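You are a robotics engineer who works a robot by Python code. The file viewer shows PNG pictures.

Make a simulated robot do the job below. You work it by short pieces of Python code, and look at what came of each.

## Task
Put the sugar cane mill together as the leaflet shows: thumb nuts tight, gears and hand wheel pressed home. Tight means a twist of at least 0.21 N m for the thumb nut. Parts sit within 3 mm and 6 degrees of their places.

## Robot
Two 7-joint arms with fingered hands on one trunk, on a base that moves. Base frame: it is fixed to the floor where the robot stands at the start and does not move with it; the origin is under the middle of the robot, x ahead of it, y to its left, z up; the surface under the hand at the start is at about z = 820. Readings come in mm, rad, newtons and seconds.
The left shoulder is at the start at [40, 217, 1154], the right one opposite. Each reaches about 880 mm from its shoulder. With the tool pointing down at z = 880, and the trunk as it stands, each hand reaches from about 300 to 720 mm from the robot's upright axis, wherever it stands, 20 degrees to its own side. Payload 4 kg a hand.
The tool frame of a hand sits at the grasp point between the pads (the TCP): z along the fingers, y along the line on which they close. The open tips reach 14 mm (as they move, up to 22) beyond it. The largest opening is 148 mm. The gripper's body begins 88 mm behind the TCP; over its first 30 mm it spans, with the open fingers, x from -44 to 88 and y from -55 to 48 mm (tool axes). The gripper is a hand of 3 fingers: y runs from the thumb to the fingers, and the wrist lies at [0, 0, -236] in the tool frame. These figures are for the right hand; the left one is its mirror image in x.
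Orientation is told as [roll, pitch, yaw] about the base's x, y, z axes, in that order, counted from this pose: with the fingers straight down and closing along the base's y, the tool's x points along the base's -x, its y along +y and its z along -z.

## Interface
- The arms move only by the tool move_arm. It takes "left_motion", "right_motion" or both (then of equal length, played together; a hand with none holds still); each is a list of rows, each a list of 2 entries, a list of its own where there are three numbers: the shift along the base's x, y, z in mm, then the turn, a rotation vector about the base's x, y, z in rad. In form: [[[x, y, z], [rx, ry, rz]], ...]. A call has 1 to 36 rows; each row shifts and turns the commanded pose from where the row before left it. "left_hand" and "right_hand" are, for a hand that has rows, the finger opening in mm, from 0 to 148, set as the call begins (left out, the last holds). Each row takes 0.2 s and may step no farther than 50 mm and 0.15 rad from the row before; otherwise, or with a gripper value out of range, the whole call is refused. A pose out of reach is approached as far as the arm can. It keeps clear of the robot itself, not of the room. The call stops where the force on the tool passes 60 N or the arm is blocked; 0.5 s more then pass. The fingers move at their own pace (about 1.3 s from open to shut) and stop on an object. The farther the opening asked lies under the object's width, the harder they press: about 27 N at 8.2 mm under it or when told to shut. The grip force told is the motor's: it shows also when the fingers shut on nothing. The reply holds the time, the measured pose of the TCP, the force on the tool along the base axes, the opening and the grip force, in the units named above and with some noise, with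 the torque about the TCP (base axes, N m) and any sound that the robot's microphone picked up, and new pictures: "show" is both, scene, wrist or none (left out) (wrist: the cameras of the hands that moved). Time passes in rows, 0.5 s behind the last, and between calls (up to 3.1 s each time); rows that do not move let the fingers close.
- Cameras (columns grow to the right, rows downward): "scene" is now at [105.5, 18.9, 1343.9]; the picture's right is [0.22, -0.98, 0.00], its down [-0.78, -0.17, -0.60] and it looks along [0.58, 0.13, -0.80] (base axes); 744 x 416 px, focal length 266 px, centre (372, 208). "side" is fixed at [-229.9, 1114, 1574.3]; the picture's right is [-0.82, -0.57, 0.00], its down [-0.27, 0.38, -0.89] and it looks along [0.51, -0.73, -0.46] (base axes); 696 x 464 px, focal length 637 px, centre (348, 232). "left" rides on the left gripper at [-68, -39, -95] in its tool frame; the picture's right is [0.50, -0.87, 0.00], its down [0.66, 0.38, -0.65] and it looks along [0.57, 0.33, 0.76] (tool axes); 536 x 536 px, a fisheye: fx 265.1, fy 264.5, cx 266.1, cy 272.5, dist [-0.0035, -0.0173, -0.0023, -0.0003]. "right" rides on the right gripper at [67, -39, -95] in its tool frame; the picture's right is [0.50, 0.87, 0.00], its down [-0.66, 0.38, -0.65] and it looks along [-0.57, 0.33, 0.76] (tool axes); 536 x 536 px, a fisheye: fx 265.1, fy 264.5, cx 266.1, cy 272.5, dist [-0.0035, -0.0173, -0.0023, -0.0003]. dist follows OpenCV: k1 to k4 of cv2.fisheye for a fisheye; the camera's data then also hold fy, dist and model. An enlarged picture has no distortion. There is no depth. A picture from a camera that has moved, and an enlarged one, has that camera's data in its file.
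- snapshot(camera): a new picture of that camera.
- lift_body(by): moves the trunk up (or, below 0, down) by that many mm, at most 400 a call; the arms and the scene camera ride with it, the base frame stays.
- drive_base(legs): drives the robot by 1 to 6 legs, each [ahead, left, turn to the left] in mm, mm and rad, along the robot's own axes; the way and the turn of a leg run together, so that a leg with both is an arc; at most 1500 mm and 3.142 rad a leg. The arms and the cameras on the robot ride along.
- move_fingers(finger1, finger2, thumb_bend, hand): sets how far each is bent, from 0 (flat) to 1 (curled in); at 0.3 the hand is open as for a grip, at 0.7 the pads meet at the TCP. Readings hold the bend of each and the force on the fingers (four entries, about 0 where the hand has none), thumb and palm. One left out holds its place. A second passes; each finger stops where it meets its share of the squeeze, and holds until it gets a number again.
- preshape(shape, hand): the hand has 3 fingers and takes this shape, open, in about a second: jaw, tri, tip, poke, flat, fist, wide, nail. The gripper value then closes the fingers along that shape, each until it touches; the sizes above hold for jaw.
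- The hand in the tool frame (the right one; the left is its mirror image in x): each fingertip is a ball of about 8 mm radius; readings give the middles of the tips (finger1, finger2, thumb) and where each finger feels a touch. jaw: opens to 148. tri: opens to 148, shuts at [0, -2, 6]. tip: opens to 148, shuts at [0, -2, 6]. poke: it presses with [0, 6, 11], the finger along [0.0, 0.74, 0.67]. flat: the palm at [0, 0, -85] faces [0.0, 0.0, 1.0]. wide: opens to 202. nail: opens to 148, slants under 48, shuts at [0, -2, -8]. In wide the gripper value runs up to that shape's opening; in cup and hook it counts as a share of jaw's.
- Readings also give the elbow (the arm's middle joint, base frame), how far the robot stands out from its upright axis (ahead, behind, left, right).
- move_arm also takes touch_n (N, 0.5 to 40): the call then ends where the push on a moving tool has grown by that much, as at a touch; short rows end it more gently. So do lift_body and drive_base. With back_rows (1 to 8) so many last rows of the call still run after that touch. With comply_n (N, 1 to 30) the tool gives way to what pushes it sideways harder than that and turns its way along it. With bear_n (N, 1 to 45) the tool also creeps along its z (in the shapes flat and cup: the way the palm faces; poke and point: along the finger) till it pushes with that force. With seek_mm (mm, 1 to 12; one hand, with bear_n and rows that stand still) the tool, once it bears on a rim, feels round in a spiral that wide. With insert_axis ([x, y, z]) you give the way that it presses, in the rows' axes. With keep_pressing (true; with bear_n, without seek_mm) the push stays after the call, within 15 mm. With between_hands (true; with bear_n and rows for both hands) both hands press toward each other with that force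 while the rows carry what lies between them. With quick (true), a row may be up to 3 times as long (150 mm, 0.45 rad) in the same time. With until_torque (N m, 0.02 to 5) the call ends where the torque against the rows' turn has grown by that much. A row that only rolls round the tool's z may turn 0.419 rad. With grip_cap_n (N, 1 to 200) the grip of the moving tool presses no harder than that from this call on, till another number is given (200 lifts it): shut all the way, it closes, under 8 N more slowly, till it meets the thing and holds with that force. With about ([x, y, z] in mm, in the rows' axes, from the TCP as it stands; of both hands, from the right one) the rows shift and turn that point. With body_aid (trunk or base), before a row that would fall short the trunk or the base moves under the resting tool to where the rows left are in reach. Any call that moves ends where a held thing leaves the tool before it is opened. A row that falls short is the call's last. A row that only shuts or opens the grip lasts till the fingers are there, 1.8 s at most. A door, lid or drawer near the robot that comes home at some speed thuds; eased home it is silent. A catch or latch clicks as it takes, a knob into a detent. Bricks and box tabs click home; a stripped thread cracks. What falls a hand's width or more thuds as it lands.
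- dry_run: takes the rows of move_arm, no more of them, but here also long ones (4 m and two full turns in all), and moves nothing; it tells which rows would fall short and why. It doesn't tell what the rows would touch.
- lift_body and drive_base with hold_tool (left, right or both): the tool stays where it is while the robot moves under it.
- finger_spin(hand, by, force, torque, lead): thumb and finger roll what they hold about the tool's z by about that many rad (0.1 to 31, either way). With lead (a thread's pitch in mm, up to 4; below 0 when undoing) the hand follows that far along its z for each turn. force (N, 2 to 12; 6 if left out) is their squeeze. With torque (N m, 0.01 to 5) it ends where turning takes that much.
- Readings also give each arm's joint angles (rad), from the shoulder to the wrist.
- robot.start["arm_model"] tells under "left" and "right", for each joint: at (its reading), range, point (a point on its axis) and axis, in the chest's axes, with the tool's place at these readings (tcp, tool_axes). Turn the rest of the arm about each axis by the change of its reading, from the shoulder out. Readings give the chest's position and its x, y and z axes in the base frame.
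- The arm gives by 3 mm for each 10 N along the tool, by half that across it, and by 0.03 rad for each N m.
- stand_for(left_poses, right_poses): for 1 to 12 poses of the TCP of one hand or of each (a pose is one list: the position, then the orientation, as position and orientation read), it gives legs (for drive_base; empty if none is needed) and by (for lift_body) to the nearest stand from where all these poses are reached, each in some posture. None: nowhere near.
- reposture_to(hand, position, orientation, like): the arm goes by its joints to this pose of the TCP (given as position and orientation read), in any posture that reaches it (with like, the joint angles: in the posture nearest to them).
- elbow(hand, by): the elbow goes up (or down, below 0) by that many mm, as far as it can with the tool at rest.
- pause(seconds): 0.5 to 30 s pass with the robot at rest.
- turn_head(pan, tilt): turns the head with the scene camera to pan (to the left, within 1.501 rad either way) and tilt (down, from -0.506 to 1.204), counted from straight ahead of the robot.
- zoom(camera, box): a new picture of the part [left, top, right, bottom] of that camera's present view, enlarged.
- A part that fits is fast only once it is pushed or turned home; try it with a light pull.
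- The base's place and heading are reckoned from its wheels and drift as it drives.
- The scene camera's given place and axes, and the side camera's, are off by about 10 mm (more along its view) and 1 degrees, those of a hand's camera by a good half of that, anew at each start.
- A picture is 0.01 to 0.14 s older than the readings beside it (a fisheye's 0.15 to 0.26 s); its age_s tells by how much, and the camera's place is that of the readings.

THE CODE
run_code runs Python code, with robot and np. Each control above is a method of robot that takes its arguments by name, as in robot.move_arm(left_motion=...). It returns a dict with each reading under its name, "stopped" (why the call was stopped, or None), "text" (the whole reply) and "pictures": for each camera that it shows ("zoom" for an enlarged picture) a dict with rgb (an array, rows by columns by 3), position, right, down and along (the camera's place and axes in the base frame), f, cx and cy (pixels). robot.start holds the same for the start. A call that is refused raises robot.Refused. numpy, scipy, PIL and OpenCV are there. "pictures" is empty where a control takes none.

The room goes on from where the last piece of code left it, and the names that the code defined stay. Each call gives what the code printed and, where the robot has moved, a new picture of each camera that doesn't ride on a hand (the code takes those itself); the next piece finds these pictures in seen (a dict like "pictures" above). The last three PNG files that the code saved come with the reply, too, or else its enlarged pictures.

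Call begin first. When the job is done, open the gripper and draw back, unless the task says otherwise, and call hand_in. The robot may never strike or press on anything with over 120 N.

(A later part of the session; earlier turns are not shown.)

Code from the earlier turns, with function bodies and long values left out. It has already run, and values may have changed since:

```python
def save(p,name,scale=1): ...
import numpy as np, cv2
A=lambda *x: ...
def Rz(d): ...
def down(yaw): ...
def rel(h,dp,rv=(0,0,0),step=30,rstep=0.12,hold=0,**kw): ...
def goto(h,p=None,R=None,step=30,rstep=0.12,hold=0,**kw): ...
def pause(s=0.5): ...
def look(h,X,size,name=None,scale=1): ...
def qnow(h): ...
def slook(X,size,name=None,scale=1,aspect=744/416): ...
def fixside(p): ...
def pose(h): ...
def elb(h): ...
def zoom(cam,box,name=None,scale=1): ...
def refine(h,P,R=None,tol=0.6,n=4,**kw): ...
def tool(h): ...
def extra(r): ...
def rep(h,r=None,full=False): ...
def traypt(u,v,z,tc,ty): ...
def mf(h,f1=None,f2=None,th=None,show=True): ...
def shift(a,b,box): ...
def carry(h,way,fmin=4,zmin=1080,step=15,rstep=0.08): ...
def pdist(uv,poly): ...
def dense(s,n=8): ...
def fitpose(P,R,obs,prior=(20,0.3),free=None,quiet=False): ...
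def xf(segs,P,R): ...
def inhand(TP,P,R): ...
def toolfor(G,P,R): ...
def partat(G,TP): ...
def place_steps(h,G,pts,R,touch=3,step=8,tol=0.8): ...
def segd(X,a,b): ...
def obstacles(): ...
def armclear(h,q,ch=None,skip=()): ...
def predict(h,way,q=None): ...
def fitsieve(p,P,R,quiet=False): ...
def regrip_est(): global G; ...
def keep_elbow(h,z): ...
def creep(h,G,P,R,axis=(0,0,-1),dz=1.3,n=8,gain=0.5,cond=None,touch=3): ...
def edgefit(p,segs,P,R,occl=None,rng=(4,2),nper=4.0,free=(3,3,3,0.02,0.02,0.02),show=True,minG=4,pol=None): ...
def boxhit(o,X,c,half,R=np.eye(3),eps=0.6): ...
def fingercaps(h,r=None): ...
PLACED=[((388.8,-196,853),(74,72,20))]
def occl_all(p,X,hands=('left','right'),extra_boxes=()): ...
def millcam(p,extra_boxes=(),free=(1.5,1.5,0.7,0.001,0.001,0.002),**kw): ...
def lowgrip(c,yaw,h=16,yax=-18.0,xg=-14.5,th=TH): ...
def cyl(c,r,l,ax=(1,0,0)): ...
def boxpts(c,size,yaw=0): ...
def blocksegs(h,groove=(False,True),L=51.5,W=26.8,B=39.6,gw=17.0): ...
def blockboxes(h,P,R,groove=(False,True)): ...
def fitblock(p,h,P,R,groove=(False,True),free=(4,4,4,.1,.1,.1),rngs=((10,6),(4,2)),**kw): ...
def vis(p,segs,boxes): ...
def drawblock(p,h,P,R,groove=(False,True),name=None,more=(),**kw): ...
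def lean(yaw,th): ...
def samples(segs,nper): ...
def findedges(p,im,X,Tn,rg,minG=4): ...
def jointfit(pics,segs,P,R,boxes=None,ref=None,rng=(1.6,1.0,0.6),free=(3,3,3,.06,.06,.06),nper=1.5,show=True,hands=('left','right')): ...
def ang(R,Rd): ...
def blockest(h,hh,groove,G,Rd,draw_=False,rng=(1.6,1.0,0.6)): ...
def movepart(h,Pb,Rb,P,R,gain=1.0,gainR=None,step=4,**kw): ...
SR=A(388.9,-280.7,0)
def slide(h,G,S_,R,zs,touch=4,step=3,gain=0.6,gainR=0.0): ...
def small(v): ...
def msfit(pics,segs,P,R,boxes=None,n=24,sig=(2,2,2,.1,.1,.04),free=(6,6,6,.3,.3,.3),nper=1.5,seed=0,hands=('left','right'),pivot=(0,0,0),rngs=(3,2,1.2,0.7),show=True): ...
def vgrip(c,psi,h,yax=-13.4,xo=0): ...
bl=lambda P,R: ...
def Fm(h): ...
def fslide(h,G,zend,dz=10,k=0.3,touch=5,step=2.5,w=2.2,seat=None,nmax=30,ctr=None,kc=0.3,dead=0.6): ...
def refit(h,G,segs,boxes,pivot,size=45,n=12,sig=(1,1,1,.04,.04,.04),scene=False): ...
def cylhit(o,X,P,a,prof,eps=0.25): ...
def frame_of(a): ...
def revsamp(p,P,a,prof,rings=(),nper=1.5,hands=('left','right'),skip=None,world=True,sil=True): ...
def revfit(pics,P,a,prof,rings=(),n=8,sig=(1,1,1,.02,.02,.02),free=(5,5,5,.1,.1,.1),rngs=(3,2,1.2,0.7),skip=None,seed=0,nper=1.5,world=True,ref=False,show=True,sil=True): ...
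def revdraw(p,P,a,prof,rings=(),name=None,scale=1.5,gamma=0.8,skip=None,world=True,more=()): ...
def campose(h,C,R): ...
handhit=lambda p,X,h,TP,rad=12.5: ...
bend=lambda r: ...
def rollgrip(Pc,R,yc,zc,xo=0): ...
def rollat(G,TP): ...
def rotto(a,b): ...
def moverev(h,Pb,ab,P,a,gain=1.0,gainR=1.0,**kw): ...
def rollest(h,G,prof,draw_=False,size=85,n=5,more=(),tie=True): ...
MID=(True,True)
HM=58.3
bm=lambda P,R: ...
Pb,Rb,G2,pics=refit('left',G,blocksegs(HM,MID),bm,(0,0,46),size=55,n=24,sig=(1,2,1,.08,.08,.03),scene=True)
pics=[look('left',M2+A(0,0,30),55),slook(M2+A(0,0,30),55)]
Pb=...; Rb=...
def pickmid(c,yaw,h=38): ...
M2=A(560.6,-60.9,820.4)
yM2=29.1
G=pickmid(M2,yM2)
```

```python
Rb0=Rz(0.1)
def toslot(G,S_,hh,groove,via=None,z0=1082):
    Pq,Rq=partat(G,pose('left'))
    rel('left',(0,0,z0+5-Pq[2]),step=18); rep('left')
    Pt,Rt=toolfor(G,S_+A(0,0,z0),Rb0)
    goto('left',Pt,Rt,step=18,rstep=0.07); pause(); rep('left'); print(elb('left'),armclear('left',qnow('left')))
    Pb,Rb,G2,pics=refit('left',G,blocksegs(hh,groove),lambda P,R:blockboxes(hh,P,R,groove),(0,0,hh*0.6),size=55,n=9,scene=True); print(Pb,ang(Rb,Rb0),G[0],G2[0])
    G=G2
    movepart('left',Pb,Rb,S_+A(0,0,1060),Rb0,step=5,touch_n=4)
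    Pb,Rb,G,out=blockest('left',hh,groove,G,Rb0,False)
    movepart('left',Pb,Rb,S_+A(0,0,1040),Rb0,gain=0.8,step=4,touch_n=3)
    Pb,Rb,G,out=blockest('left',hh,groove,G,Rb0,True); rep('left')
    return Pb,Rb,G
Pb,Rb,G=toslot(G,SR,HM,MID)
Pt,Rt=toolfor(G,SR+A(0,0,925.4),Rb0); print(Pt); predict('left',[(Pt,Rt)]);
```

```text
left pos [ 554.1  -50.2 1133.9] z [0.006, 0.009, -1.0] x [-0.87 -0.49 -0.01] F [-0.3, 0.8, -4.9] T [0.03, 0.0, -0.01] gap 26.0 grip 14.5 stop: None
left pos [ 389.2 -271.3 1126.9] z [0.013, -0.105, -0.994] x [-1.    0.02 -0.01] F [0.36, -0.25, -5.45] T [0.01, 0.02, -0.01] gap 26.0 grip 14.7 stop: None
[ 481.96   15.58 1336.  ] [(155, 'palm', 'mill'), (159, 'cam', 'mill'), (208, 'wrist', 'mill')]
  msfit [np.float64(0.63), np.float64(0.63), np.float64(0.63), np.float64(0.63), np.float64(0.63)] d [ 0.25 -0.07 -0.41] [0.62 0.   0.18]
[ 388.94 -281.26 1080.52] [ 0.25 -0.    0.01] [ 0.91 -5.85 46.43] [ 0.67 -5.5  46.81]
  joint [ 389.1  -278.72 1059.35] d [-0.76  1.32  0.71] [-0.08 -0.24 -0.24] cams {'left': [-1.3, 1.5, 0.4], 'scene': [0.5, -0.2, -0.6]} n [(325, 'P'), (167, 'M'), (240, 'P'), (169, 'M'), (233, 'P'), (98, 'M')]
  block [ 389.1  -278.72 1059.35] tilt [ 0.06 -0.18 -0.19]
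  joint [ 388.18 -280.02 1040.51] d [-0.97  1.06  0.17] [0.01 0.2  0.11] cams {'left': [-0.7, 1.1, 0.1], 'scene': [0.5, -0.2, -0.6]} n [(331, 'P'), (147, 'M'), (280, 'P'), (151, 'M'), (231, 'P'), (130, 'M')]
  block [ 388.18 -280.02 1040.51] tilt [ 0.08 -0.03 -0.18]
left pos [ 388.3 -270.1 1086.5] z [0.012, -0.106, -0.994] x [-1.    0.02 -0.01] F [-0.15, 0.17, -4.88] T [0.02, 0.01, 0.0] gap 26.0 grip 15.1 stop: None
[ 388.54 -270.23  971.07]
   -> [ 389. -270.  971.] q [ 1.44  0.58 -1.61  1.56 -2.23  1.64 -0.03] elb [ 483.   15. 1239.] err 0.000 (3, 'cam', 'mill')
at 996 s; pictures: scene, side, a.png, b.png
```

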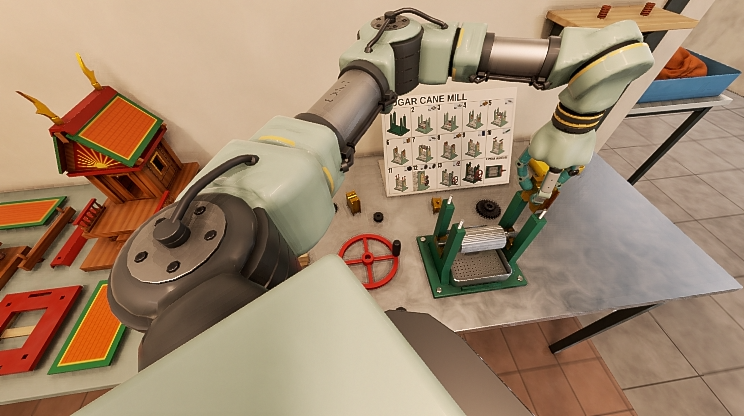

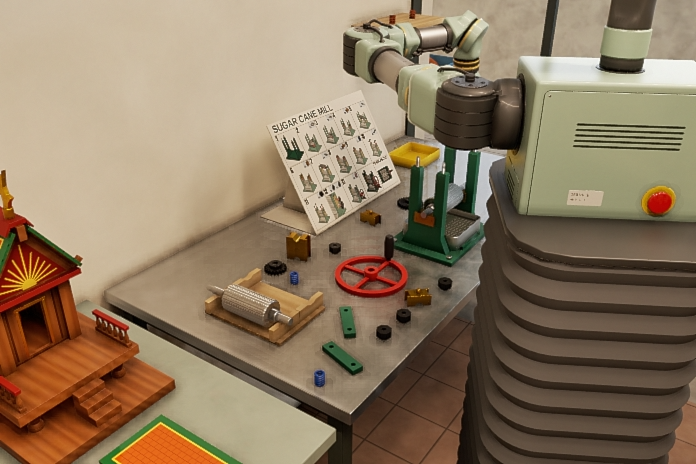

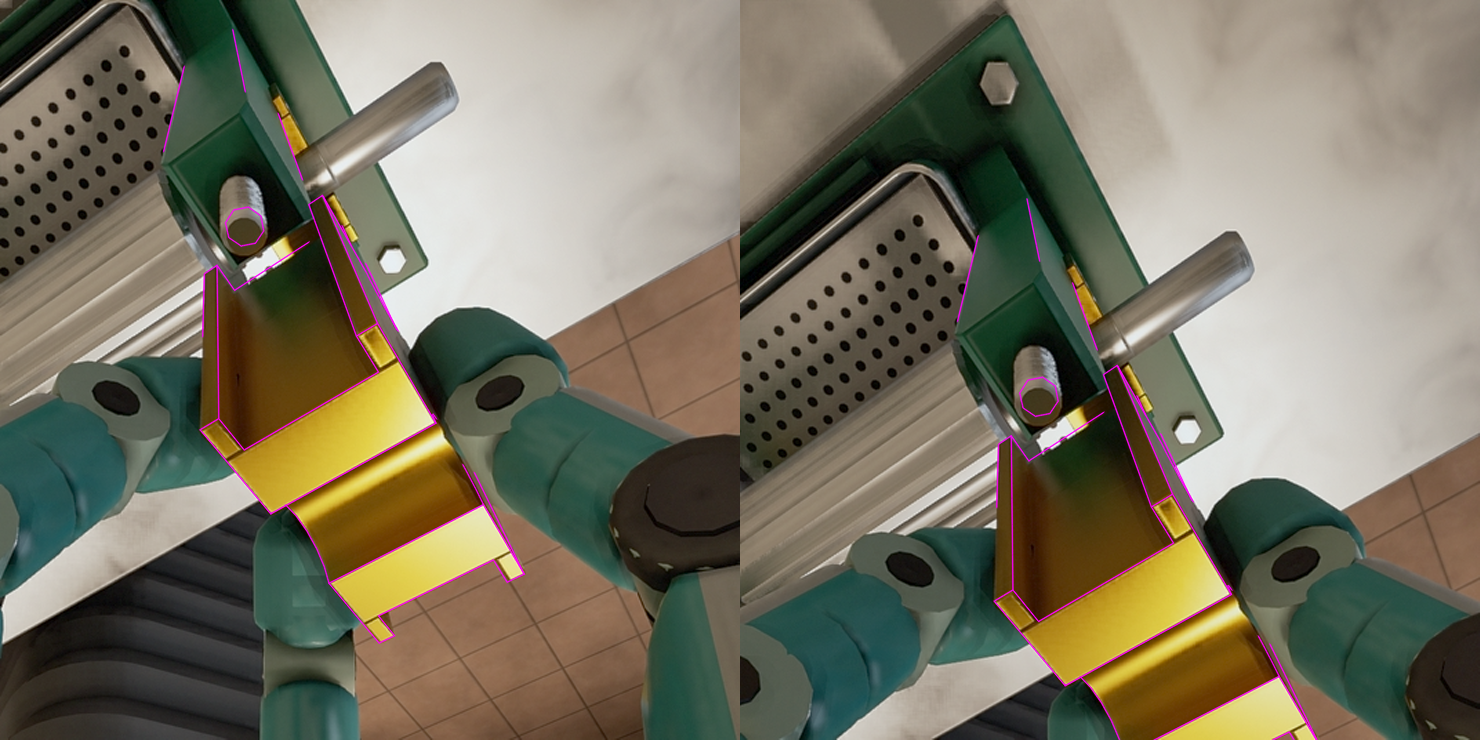

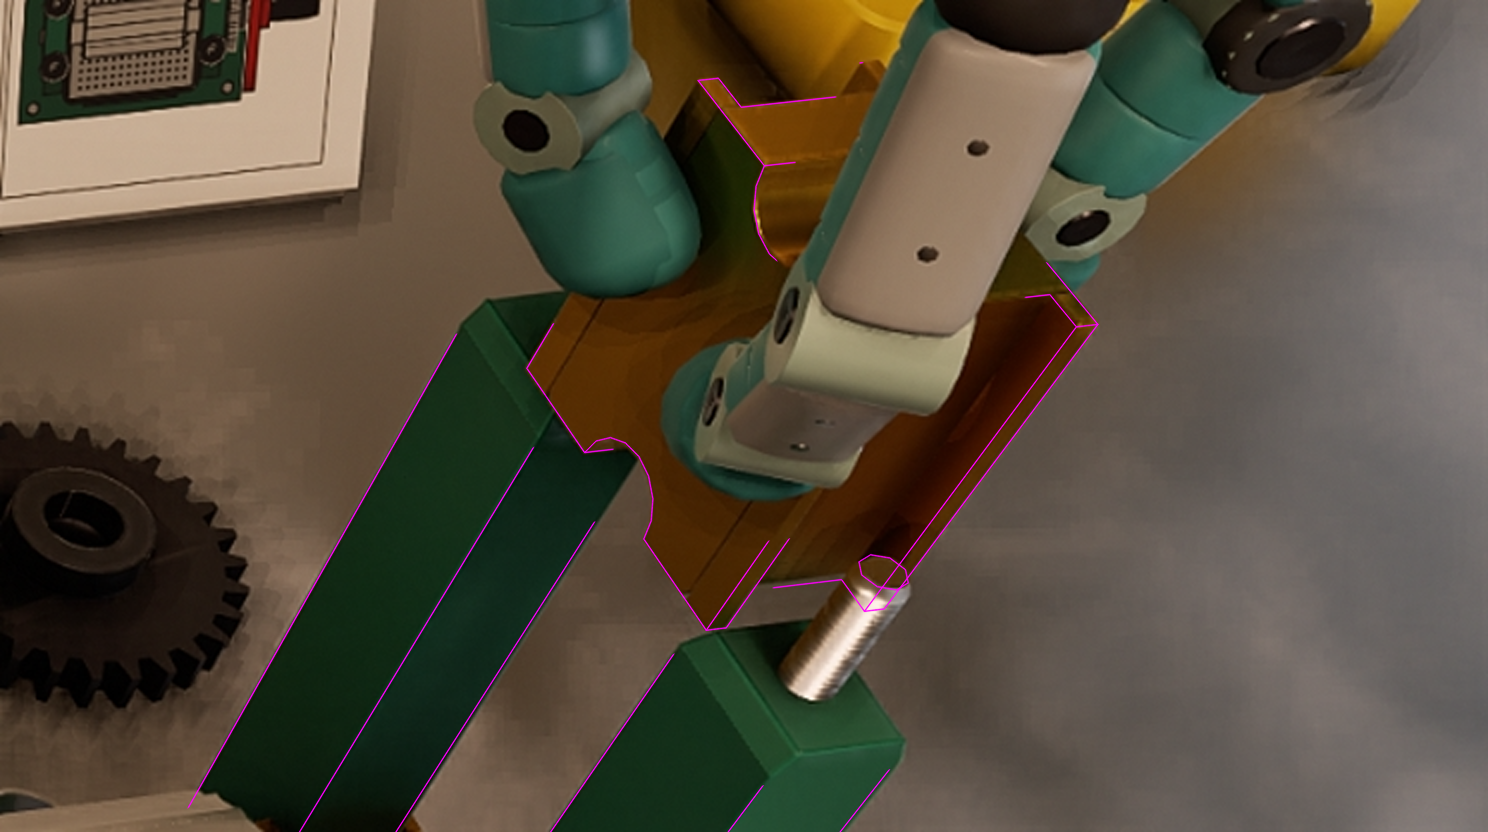

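```python
src=open('lib12.py').read().replace("dead=0.6):","dead=0.6,near=12):").replace("[0][0]<12","[0][0]<near"); open('lib12.py','w').write(src); exec(src)
movepart('left',Pb,Rb,SR+A(0,0,1036),Rb0,gain=0.8,step=2,touch_n=3); pause()
print(fslide('left',G,1022,dz=4,step=2,touch=4))
print(fslide('left',G,945,dz=11,step=2.5,touch=5,near=0))
Pb,Rb,G2,out=blockest('left',HM,MID,G,Rb0,True); rep('left',full=True)
s=fixside(zoom('side',(400,120,510,235))); save(s,'c.png',1.5)
```

```text
fs [ 390.7 -280.2 1031.1] F [ 0.2  0.  -5.3] T [0.06, -0.02, -0.02] ff [7.4, 7.8, 15.1] elb 1306.0 (107, 'palm', 'mill') 
  fs [ 388.9 -280.8 1028.5] F [-1.8  0.1 -3.5] T [0.04, 0.08, -0.05] ff [7.0, 8.3, 15.0] elb 1303.0 (104, 'palm', 'mill') 
  fs [ 391.1 -281.1 1024. ] F [-1.3  0.3 -5. ] T [0.0, 0.02, 0.04] ff [4.7, 4.3, 10.3] elb 1299.0 (99, 'palm', 'mill') 
  fs [ 390.8 -280.1 1021.4] F [-0.6 -0.3 -4.9] T [0.04, 0.03, 0.0] ff [8.1, 8.3, 16.1] elb 1299.0 (98, 'palm', 'mill') 
end
  fs [ 389.3 -282.1 1012.3] F [ 0.5 -1.1 -5.1] T [0.05, -0.02, 0.04] ff [8.5, 7.1, 15.5] elb 1295.0 (89, 'palm', 'mill') 
  fs [ 389.  -282.  1000.8] F [-0.7 -1.8 -4.9] T [0.05, -0.03, 0.01] ff [7.0, 5.3, 14.1] elb 1288.0 (77, 'palm', 'mill') 
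  fs [ 389.4 -280.9  988.4] F [-0.5 -1.2 -5.2] T [0.08, 0.01, 0.04] ff [8.5, 6.8, 15.4] elb 1280.0 (66, 'palm', 'mill') 
  fs [ 389.4 -281.8  978.1] F [-1.   0.5 -4.5] T [0.01, -0.01, -0.02] ff [8.4, 7.5, 15.6] elb 1273.0 (57, 'cam', 'mill') 
  fs [ 389.6 -280.7  966.4] F [-1.1 -0.4 -5.1] T [0.03, -0.02, 0.0] ff [8.0, 7.5, 15.7] elb 1267.0 (45, 'cam', 'mill') 
  fs [ 389.1 -281.1  956.2] F [-0.9 -0.7 -4.4] T [0.03, 0.03, 0.04] ff [8.1, 7.3, 15.7] elb 1261.0 (35, 'cam', 'mill') 
  fs [ 389.5 -283.2  944.5] F [-0.9  0.2 -5. ] T [0.07, 0.0, 0.05] ff [8.2, 7.5, 15.6] elb 1255.0 (23, 'cam', 'mill') 
end
  joint [ 390.69 -283.12  944.26] d [ 1.21  0.03 -0.26] [-0.2  -1.09 -0.48] cams {'left': [0.7, -0.1, 0.9], 'scene': [0.5, -0.3, -0.3]} n [(143, 'P'), (70, 'M'), (149, 'P'), (67, 'M'), (37, 'P'), (98, 'M')]
  block [ 390.69 -283.12  944.26] tilt [-0.1  -0.63 -0.33]
left pos [ 389.5 -273.1  990.5] z [0.003, -0.106, -0.994] x [-1.    0.01 -0.  ] F [-0.15, 0.26, -5.3] T [0.08, 0.02, -0.03] gap 26.0 grip 15.4 stop: None
   tips [[-14.5, 9.6, 6.5], [15.2, 10.5, 7.2], [0.0, -27.5, 11.9]] ff [8.2, 7.5, 15.6, 0.1] bend [0.64, 0.64, 0.66] touch [[-15.4, 4.7, 8.5], [15.4, 4.1, 8.3], [-0.2, -22.2, 11.6]] 
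   q [1.482, 0.593, -1.606, 1.585, -2.206, 1.667, -0.035] elb [ 487.   20. 1255.]
at 1020 s; pictures: scene, side, a.png, b.png, c.png
```

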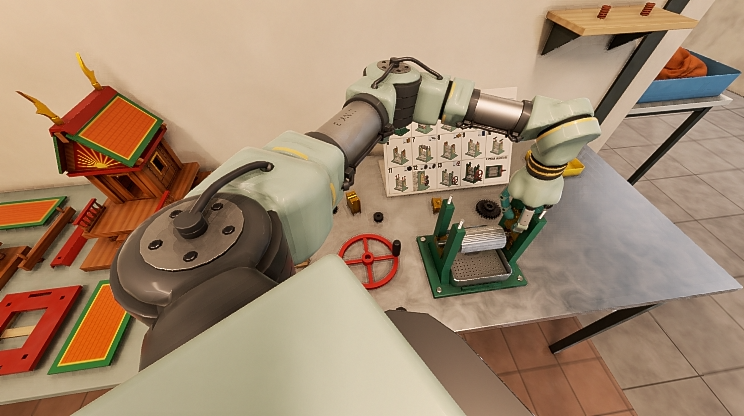

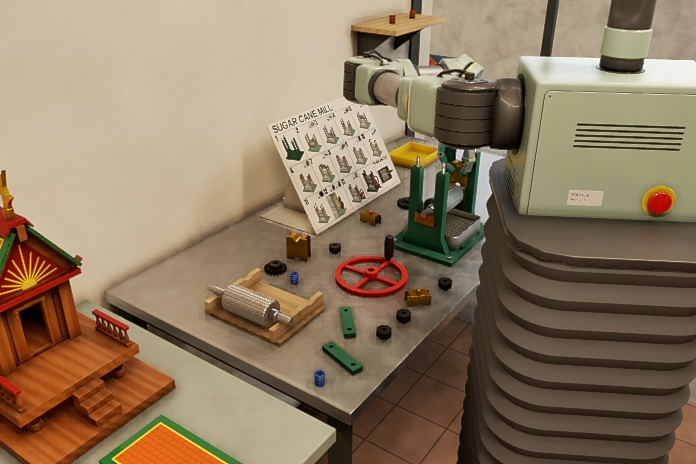

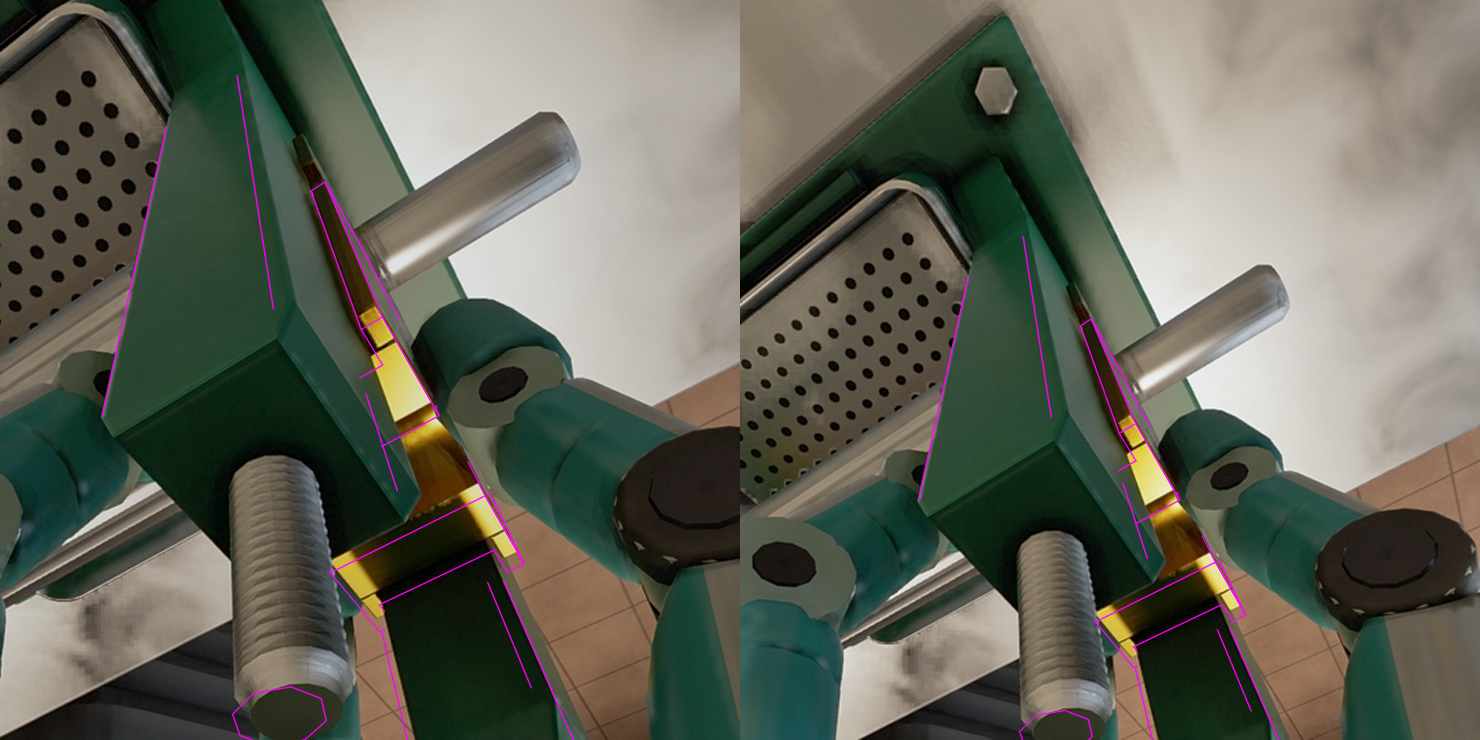

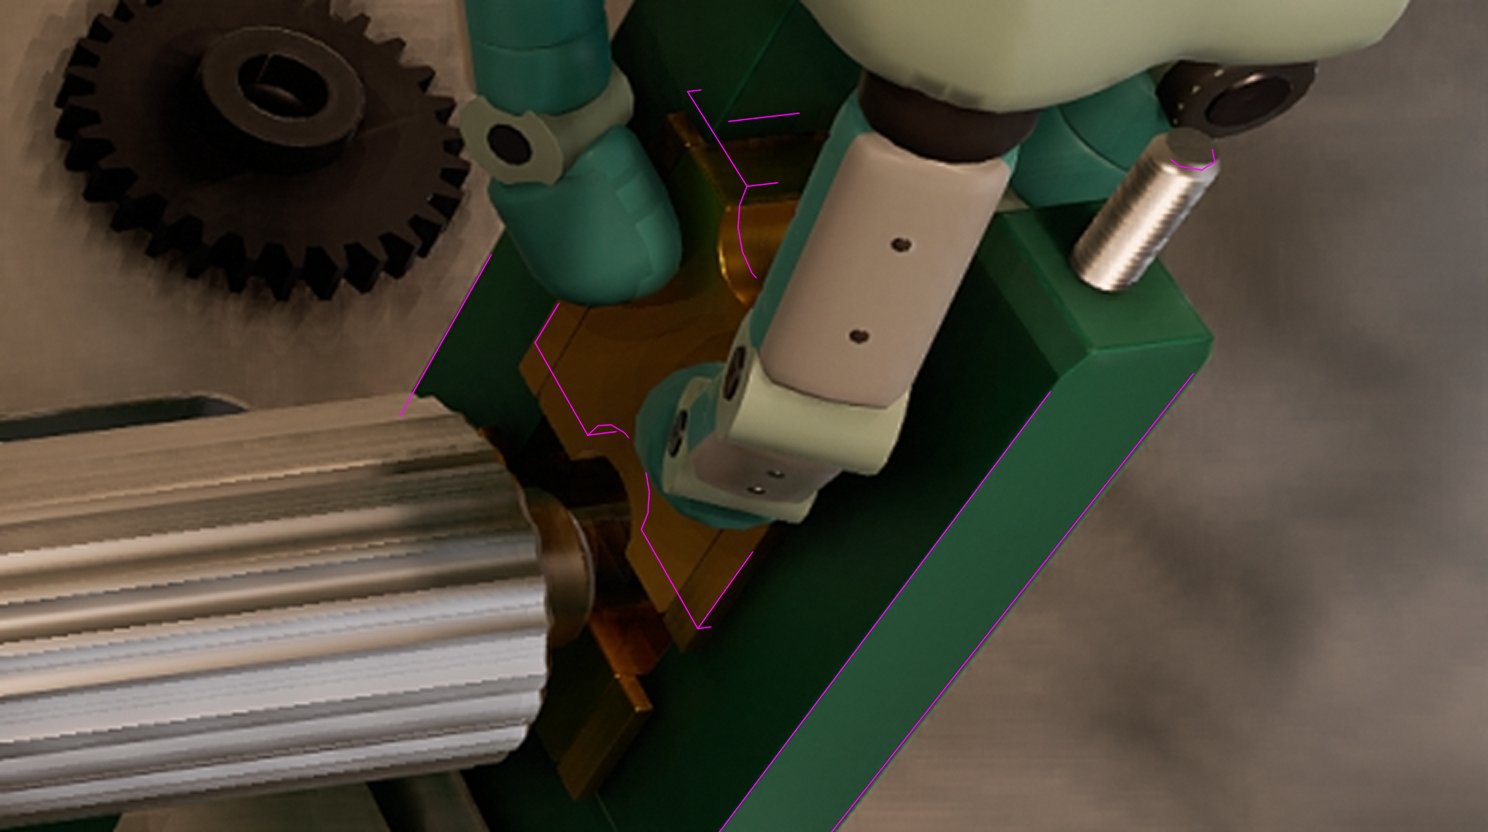

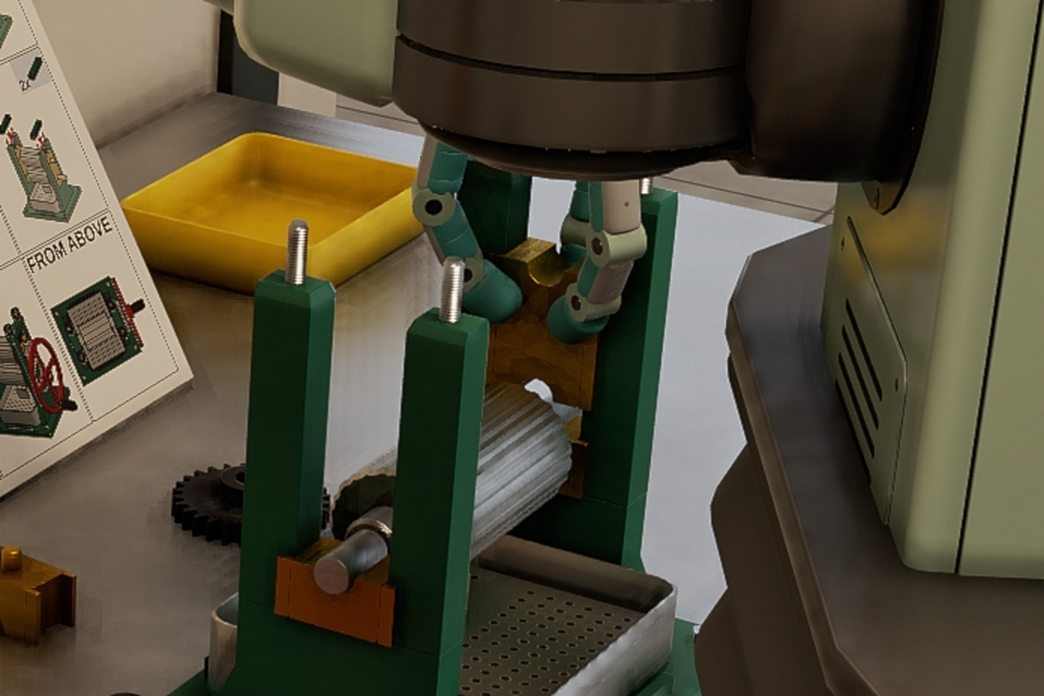

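```python
print(fslide('left',G,934,dz=4,step=2,touch=4,near=-20,seat=950))
print(fslide('left',G,920,dz=1.8,step=1.8,touch=4,near=-20,seat=935))
rep('left',full=True)
p=slook(SR+A(0,0,945),55); drawblock(p,HM,SR+A(0,0,925.4),Rb0,MID,'b.png',gamma=0.7)
s=fixside(zoom('side',(425,140,495,225))); save(s,'c.png',1.5)
```

```text
fs [ 389.7 -281.1  940.3] F [-0.6 -0.3 -4.7] T [0.05, -0.01, -0.01] ff [8.0, 7.6, 15.6] elb 1249.0 (20, 'cam', 'mill') 
  fs [ 389.2 -281.2  937.2] F [-0.8  0.  -5. ] T [0.07, 0.01, 0.01] ff [8.1, 7.7, 15.7] elb 1248.0 (17, 'cam', 'mill') 
  fs [ 389.6 -280.4  933.6] F [-1.1 -0.2 -4.9] T [0.06, 0.03, 0.04] ff [8.0, 7.6, 15.8] elb 1248.0 (13, 'cam', 'mill') 
end
  fs [ 388.4 -280.6  931.1] F [-0.9 -0.1 -4.9] T [0.04, 0.03, 0.0] ff [7.7, 7.6, 15.7] elb 1246.0 (10, 'cam', 'mill') 
  fs [ 389.3 -281.1  931.5] F [-1.2  0.  -4.7] T [0.04, -0.01, 0.0] ff [7.9, 7.7, 15.8] elb 1245.0 (10, 'cam', 'mill') 
  fs [ 389.8 -281.5  929.7] F [ 0.5 -0.8 -3. ] T [0.04, -0.03, 0.0] ff [7.9, 7.6, 16.1] elb 1243.0 (9, 'cam', 'mill') 
   >> stopped in row 2 (left hand): the force on the tool changed by as much as was asked; the commanded pose now lies on the row's line, as far along as the tool got
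  fs [ 388.1 -281.4  929.7] F [-0.1 -1.9 -3.1] T [0.0, -0.02, 0.04] ff [7.0, 7.1, 15.4] elb 1244.0 (8, 'cam', 'mill') STOP
  fs [ 388.  -282.3  929. ] F [ 1.1 -2.7  0.3] T [-0.04, 0.04, 0.07] ff [6.0, 6.7, 15.2] elb 1245.0 (8, 'cam', 'mill') 
  fs [ 388.  -283.1  927.4] F [-0.6 -1.3  2.7] T [-0.11, -0.02, 0.06] ff [8.3, 7.4, 16.2] elb 1240.0 (6, 'cam', 'mill') 
seat
left pos [ 387.3 -272.5  972.3] z [0.003, -0.113, -0.994] x [-1.    0.01 -0.  ] F [-0.62, -1.33, 2.69] T [-0.11, -0.02, 0.06] gap 26.9 grip 16.0 stop: None
   tips [[-18.0, 11.2, 5.3], [14.2, 10.6, 5.6], [-0.2, -25.9, 12.5]] ff [8.3, 7.4, 16.2, 0.0] bend [0.64, 0.64, 0.66] touch [[-18.4, 6.0, 9.0], [15.5, 6.2, 7.6], [0.2, -21.5, 10.7]] 
   q [1.447, 0.592, -1.607, 1.574, -2.22, 1.632, -0.023] elb [ 483.   20. 1240.]
at 1033 s; pictures: scene, side, b.png, c.png
```

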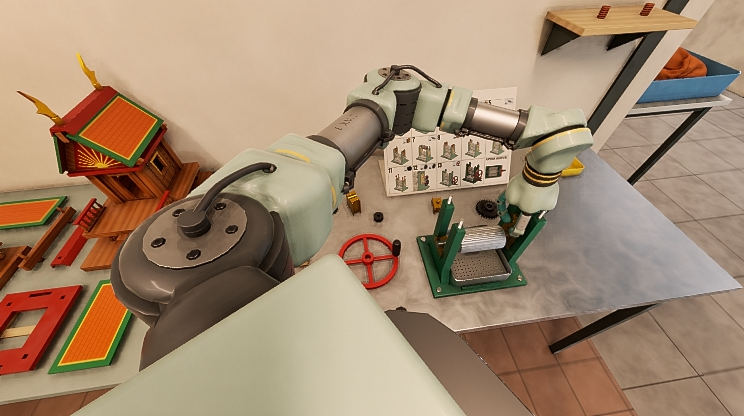

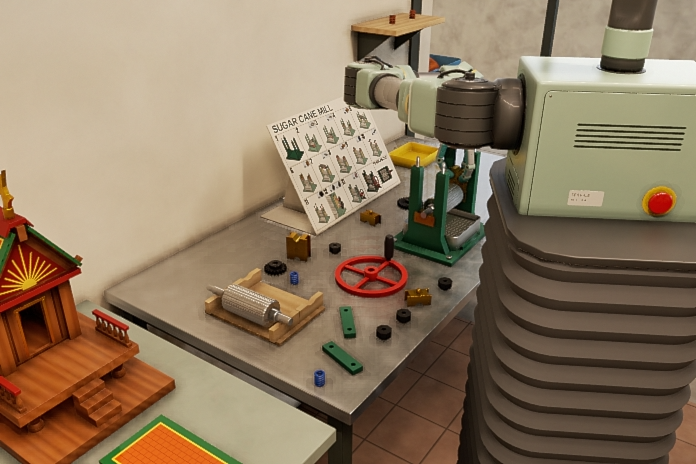

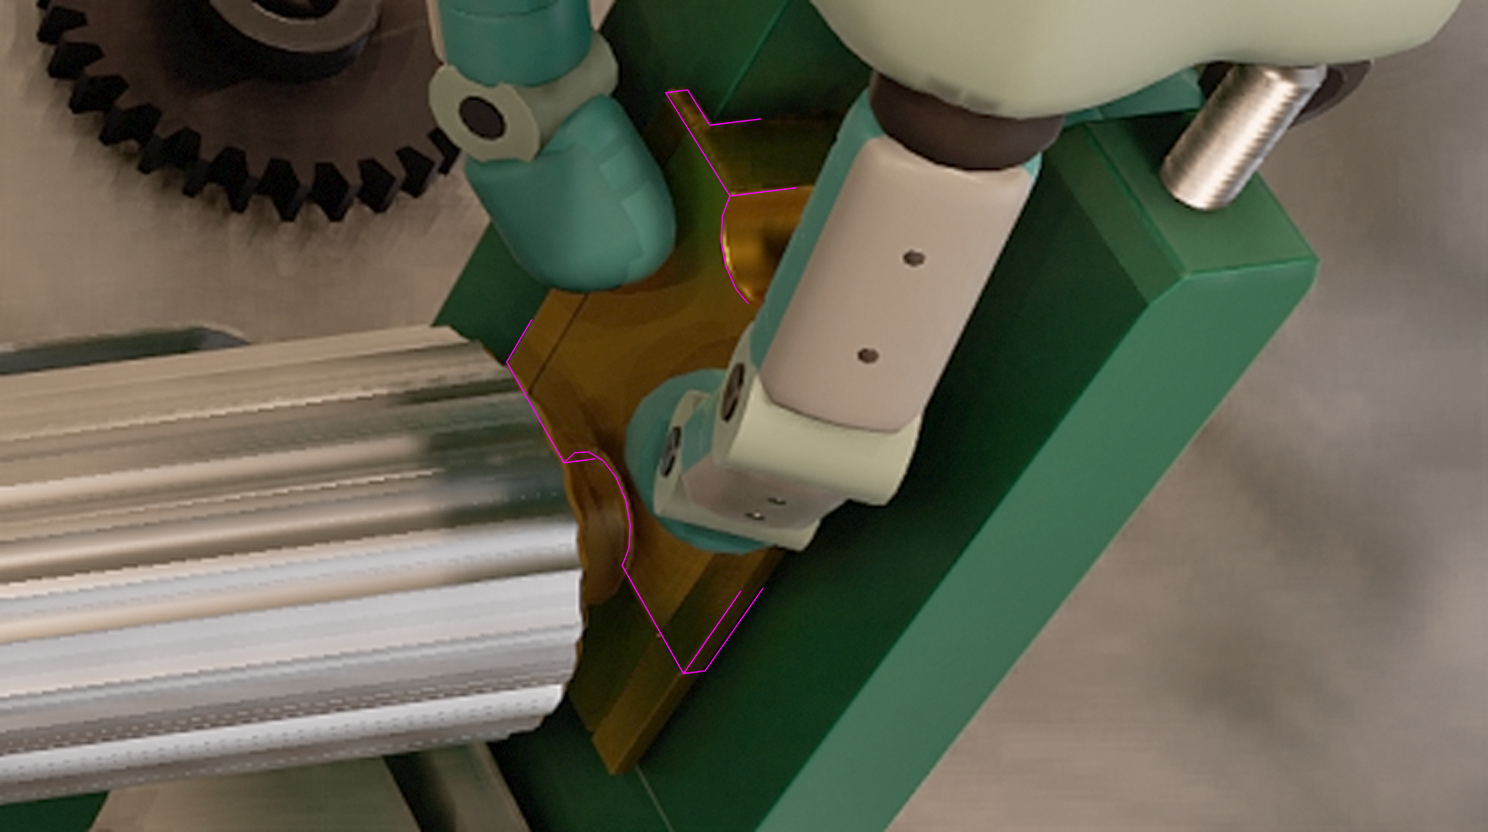

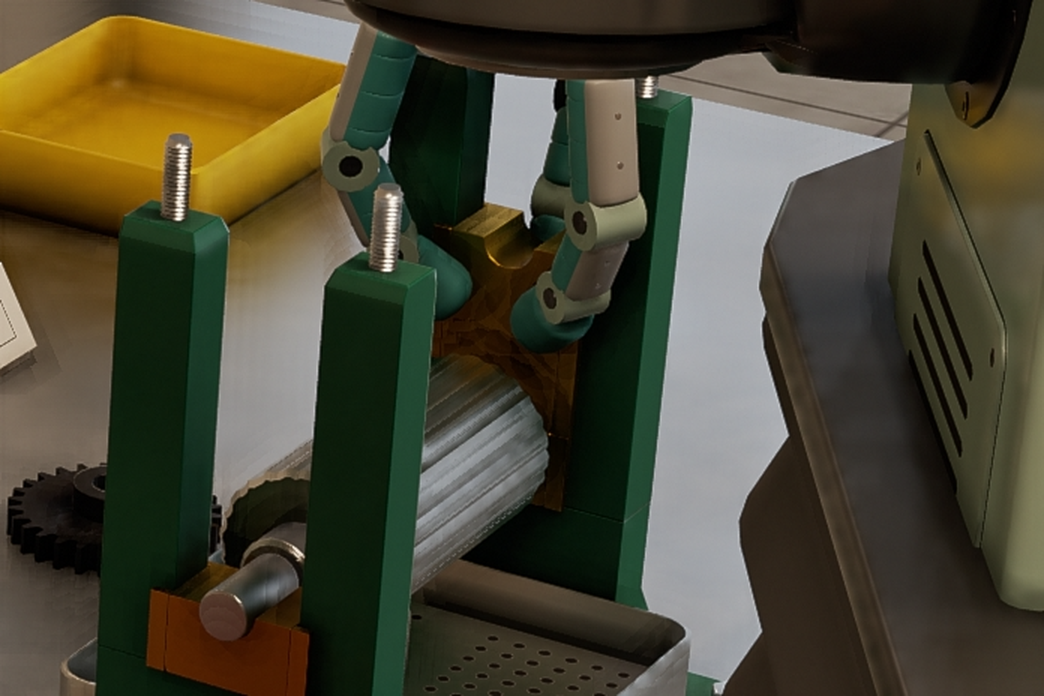

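```python
mf('left',0.6,0.6,0.48); pause(); rep('left')
r=rel('left',(0,1,30),step=5,touch_n=3); r=rel('left',(0,0,60),step=10,touch_n=4); rep('left')
rel('left',(0,0,55),step=20); pause()
pics=[look('left',SR+A(0,0,965),50),slook(SR+A(0,0,955),55)]
Pb,Rb=msfit(pics,blocksegs(HM,MID),SR+A(0,0,925.4),Rb0,boxes=bm,n=6,sig=(.5,.5,.5,.01,.01,.01),rngs=(1.5,1,.7)); print(Pb,ang(Rb,Rb0))
drawblock(pics[1],HM,Pb,Rb,MID,'c.png',gamma=0.7,scale=1.4)
PLACED.append(((Pb[0],Pb[1],950),(25.7,13.4,25)))
M1=A(620.3,90.5,820.5); yM1=17.1
goto('left',A(520,-60,1110),down(10))
Pg,Rg=vgrip(M1,yM1,38,yax=-13.0)
goto('left',Pg+A(0,0,130),Rg); goto('left',Pg+A(0,0,68),Rg); mf('left',0.61,0.61,0.49); pause(); print(elb('left'),armclear('left',qnow('left')))
pics=[look('left',M1+A(0,0,30),55),slook(M1+A(0,0,30),55)]
Pb,Rb=msfit(pics,blocksegs(HM,MID),M1,Rz(yM1),boxes=bm,n=8,sig=(1,1,0.1,.001,.001,.02),free=(4,4,0.5,.003,.003,.1))
print(Pb,ang(Rb,np.eye(3)))
drawblock(pics[0],HM,Pb,Rb,MID,'a.png',gamma=0.7,scale=1.3); drawblock(pics[1],HM,Pb,Rb,MID,'b.png',scale=1.3);
```

```text
fingers [[-22.9, 12.9, 4.5], [23.2, 13.5, 6.0], [0.3, -48.7, 6.3]] [0.6, 0.6, 0.48] [0.1, 0.0, 0.1, 0.0, 0.1, 0.0] None grip 0.2
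left pos [ 389.5 -273.2  970.8] z [0.004, -0.109, -0.994] x [-1.    0.01 -0.01] F [0.34, 0.2, 0.01] T [0.01, 0.02, -0.03] gap 51.4 grip 0.1 stop: None
left pos [ 388.1 -271.7 1061.6] z [0.006, -0.106, -0.994] x [-1.    0.01 -0.01] F [-0.7, 0.6, 0.1] T [-0.02, 0.0, 0.02] gap 51.4 grip 0.0 stop: None
  msfit [np.float64(0.57), np.float64(0.57), np.float64(0.57), np.float64(0.57), np.float64(0.57)] d [-0.37  0.06 -0.12] [ 0.47  0.49 -0.99]
[ 388.53 -280.64  925.28] [ 0.47  0.49 -0.99]
   !! off [-0.1  1.6 -2.7] [ 0.13 -0.02 -0.1 ]
  fingers [[-21.5, 12.4, 6.1], [20.9, 12.4, 5.6], [-0.4, -47.1, 5.8]] [0.61, 0.61, 0.49] [0.0, 0.1, 0.0, 0.0, 0.0, 0.0] None grip 0.1
[ 509.11  346.65 1270.2 ] [(110, 'cam', 'leaf'), (143, 'palm', 'mid1'), (148, 'cam', 'mid1')]
  msfit [np.float64(0.64), np.float64(0.64), np.float64(0.64), np.float64(0.64), np.float64(0.64)] d [-0.1   0.14 -0.36] [-0.05 -0.1   0.66]
[620.2   90.64 820.14] [-0.07 -0.09 17.76]
at 1049 s; pictures: scene, side, c.png, a.png, b.png
```

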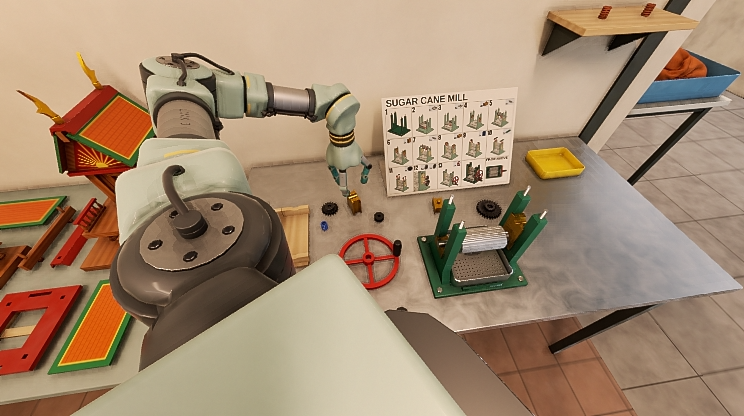

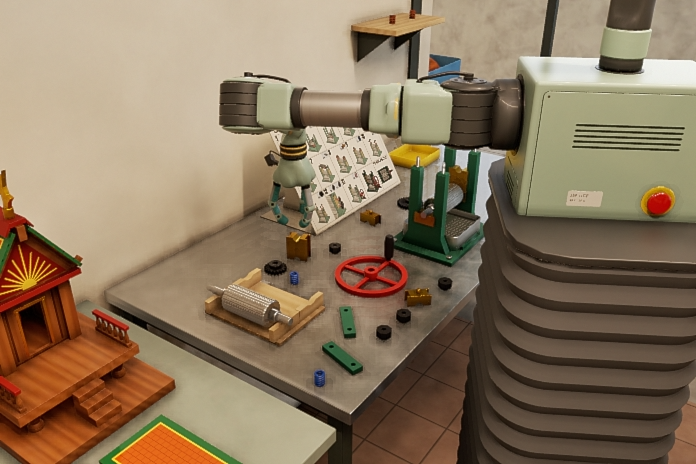

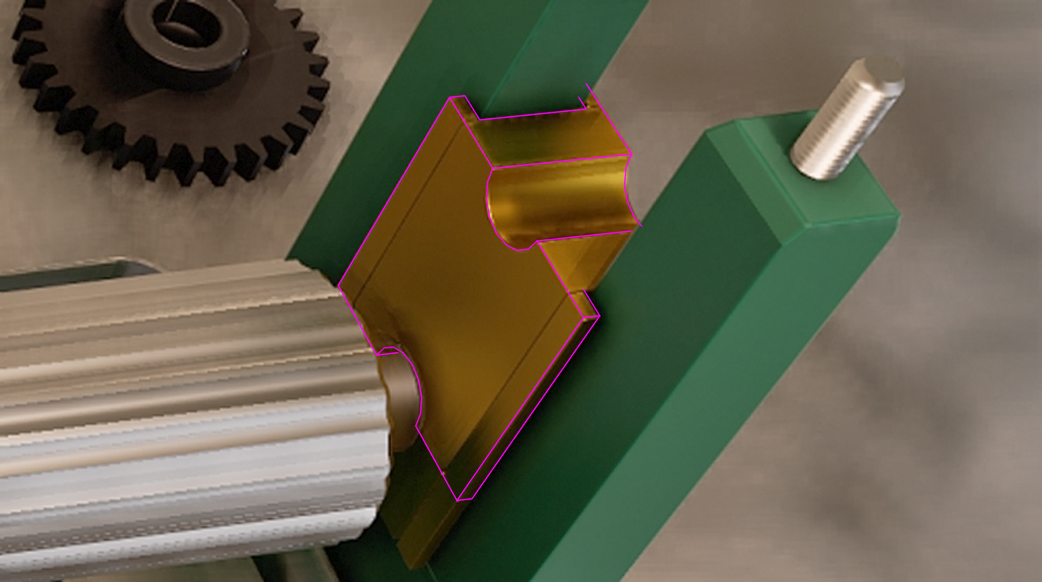

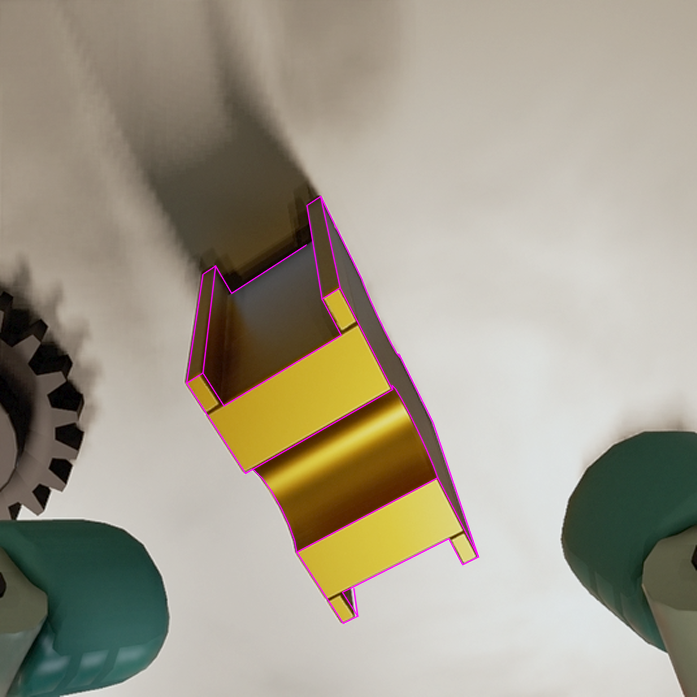

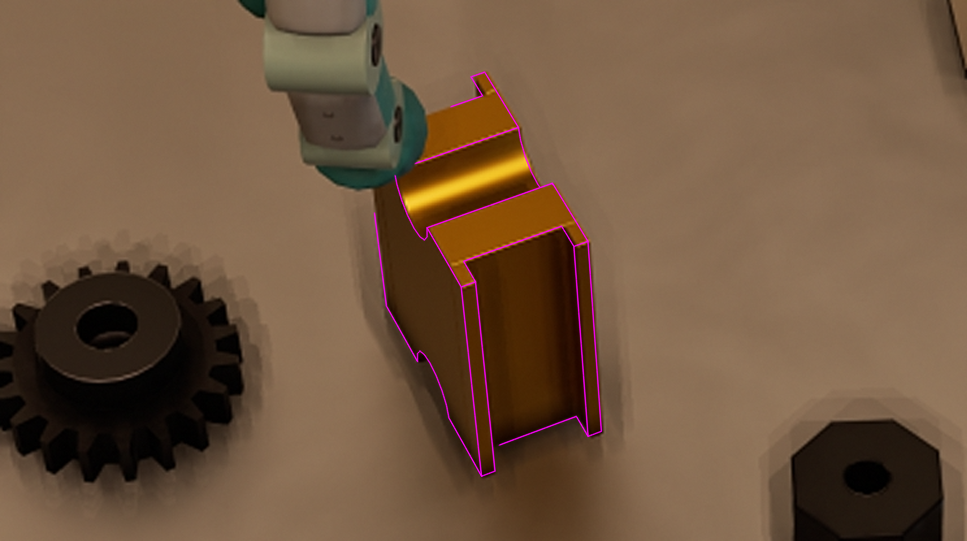

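```python
M1=A(620.2,90.6,820.3); yM1=17.7
G=pickmid(M1,yM1,h=39)
```

```text
refine 1 [ 0.97  0.75 -0.06] [ 0.08 -0.08  0.15]
   refine 3 [0.76 1.   0.04] [-0.15  0.2  -0.24]
[ -1.17 -12.01  45.03]
  fingers [[-14.5, 9.1, 5.1], [14.7, 8.5, 6.3], [0.1, -39.2, 4.7]] [0.65, 0.65, 0.54] [0.1, 0.3, 0.0, 0.0, 0.0, 0.1] None grip 0.3
  fingers [[-15.2, 11.7, 6.6], [16.1, 11.4, 6.1], [0.8, -26.3, 12.3]] [0.64, 0.64, 0.66] [8.4, 7.8, 0.1, 0.0, 16.9, 0.1] [[-14.7, 4.6, 6.8], [15.5, 6.6, 5.2], [0.0, -20.6, 12.3]] grip 16.8
left pos [616.2 101.8 866. ] z [0.003, -0.01, -1.0] x [-0.95 -0.3   0.  ] F [-0.09, -0.76, 3.19] T [-0.14, -0.07, 0.0] gap 25.5 grip 16.5 stop: None
   tips [[-15.2, 11.7, 6.6], [16.1, 11.4, 6.1], [0.8, -26.3, 12.3]] ff [8.5, 7.8, 16.7, 0.0] bend [0.64, 0.64, 0.66] touch [[-14.6, 6.0, 7.4], [16.4, 6.3, 6.2], [-0.2, -21.2, 11.9]] 
   q [1.326, 1.433, -1.913, 1.634, -1.965, 1.147, -0.298] elb [ 516.  320. 1259.]
left pos [617.3 103.1 876.6] z [-0.001, -0.003, -1.0] x [-0.95 -0.3   0.  ] F [-0.1, 0.12, -5.12] T [0.05, 0.01, -0.02] gap 25.6 grip 15.2 stop: None
   tips [[-15.3, 9.7, 7.1], [16.6, 9.7, 6.3], [-0.3, -27.4, 12.4]] ff [7.6, 7.2, 15.2, 0.1] bend [0.64, 0.64, 0.66] touch [[-15.6, 5.1, 8.4], [15.7, 4.5, 6.8], [0.4, -21.4, 12.4]] 
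   q [1.344, 1.447, -1.901, 1.649, -1.977, 1.19, -0.312] elb [ 517.  323. 1262.]
  msfit [np.float64(0.62), np.float64(0.62), np.float64(0.62), np.float64(0.62), np.float64(0.62)] d [-0.33  4.54  0.83] [3.1  1.71 0.46]
[618.69  97.25 828.21] [3.1  1.71 0.46] [ 0.38 -6.24 47.98]
at 1065 s; pictures: scene, side, a.png, b.png
```

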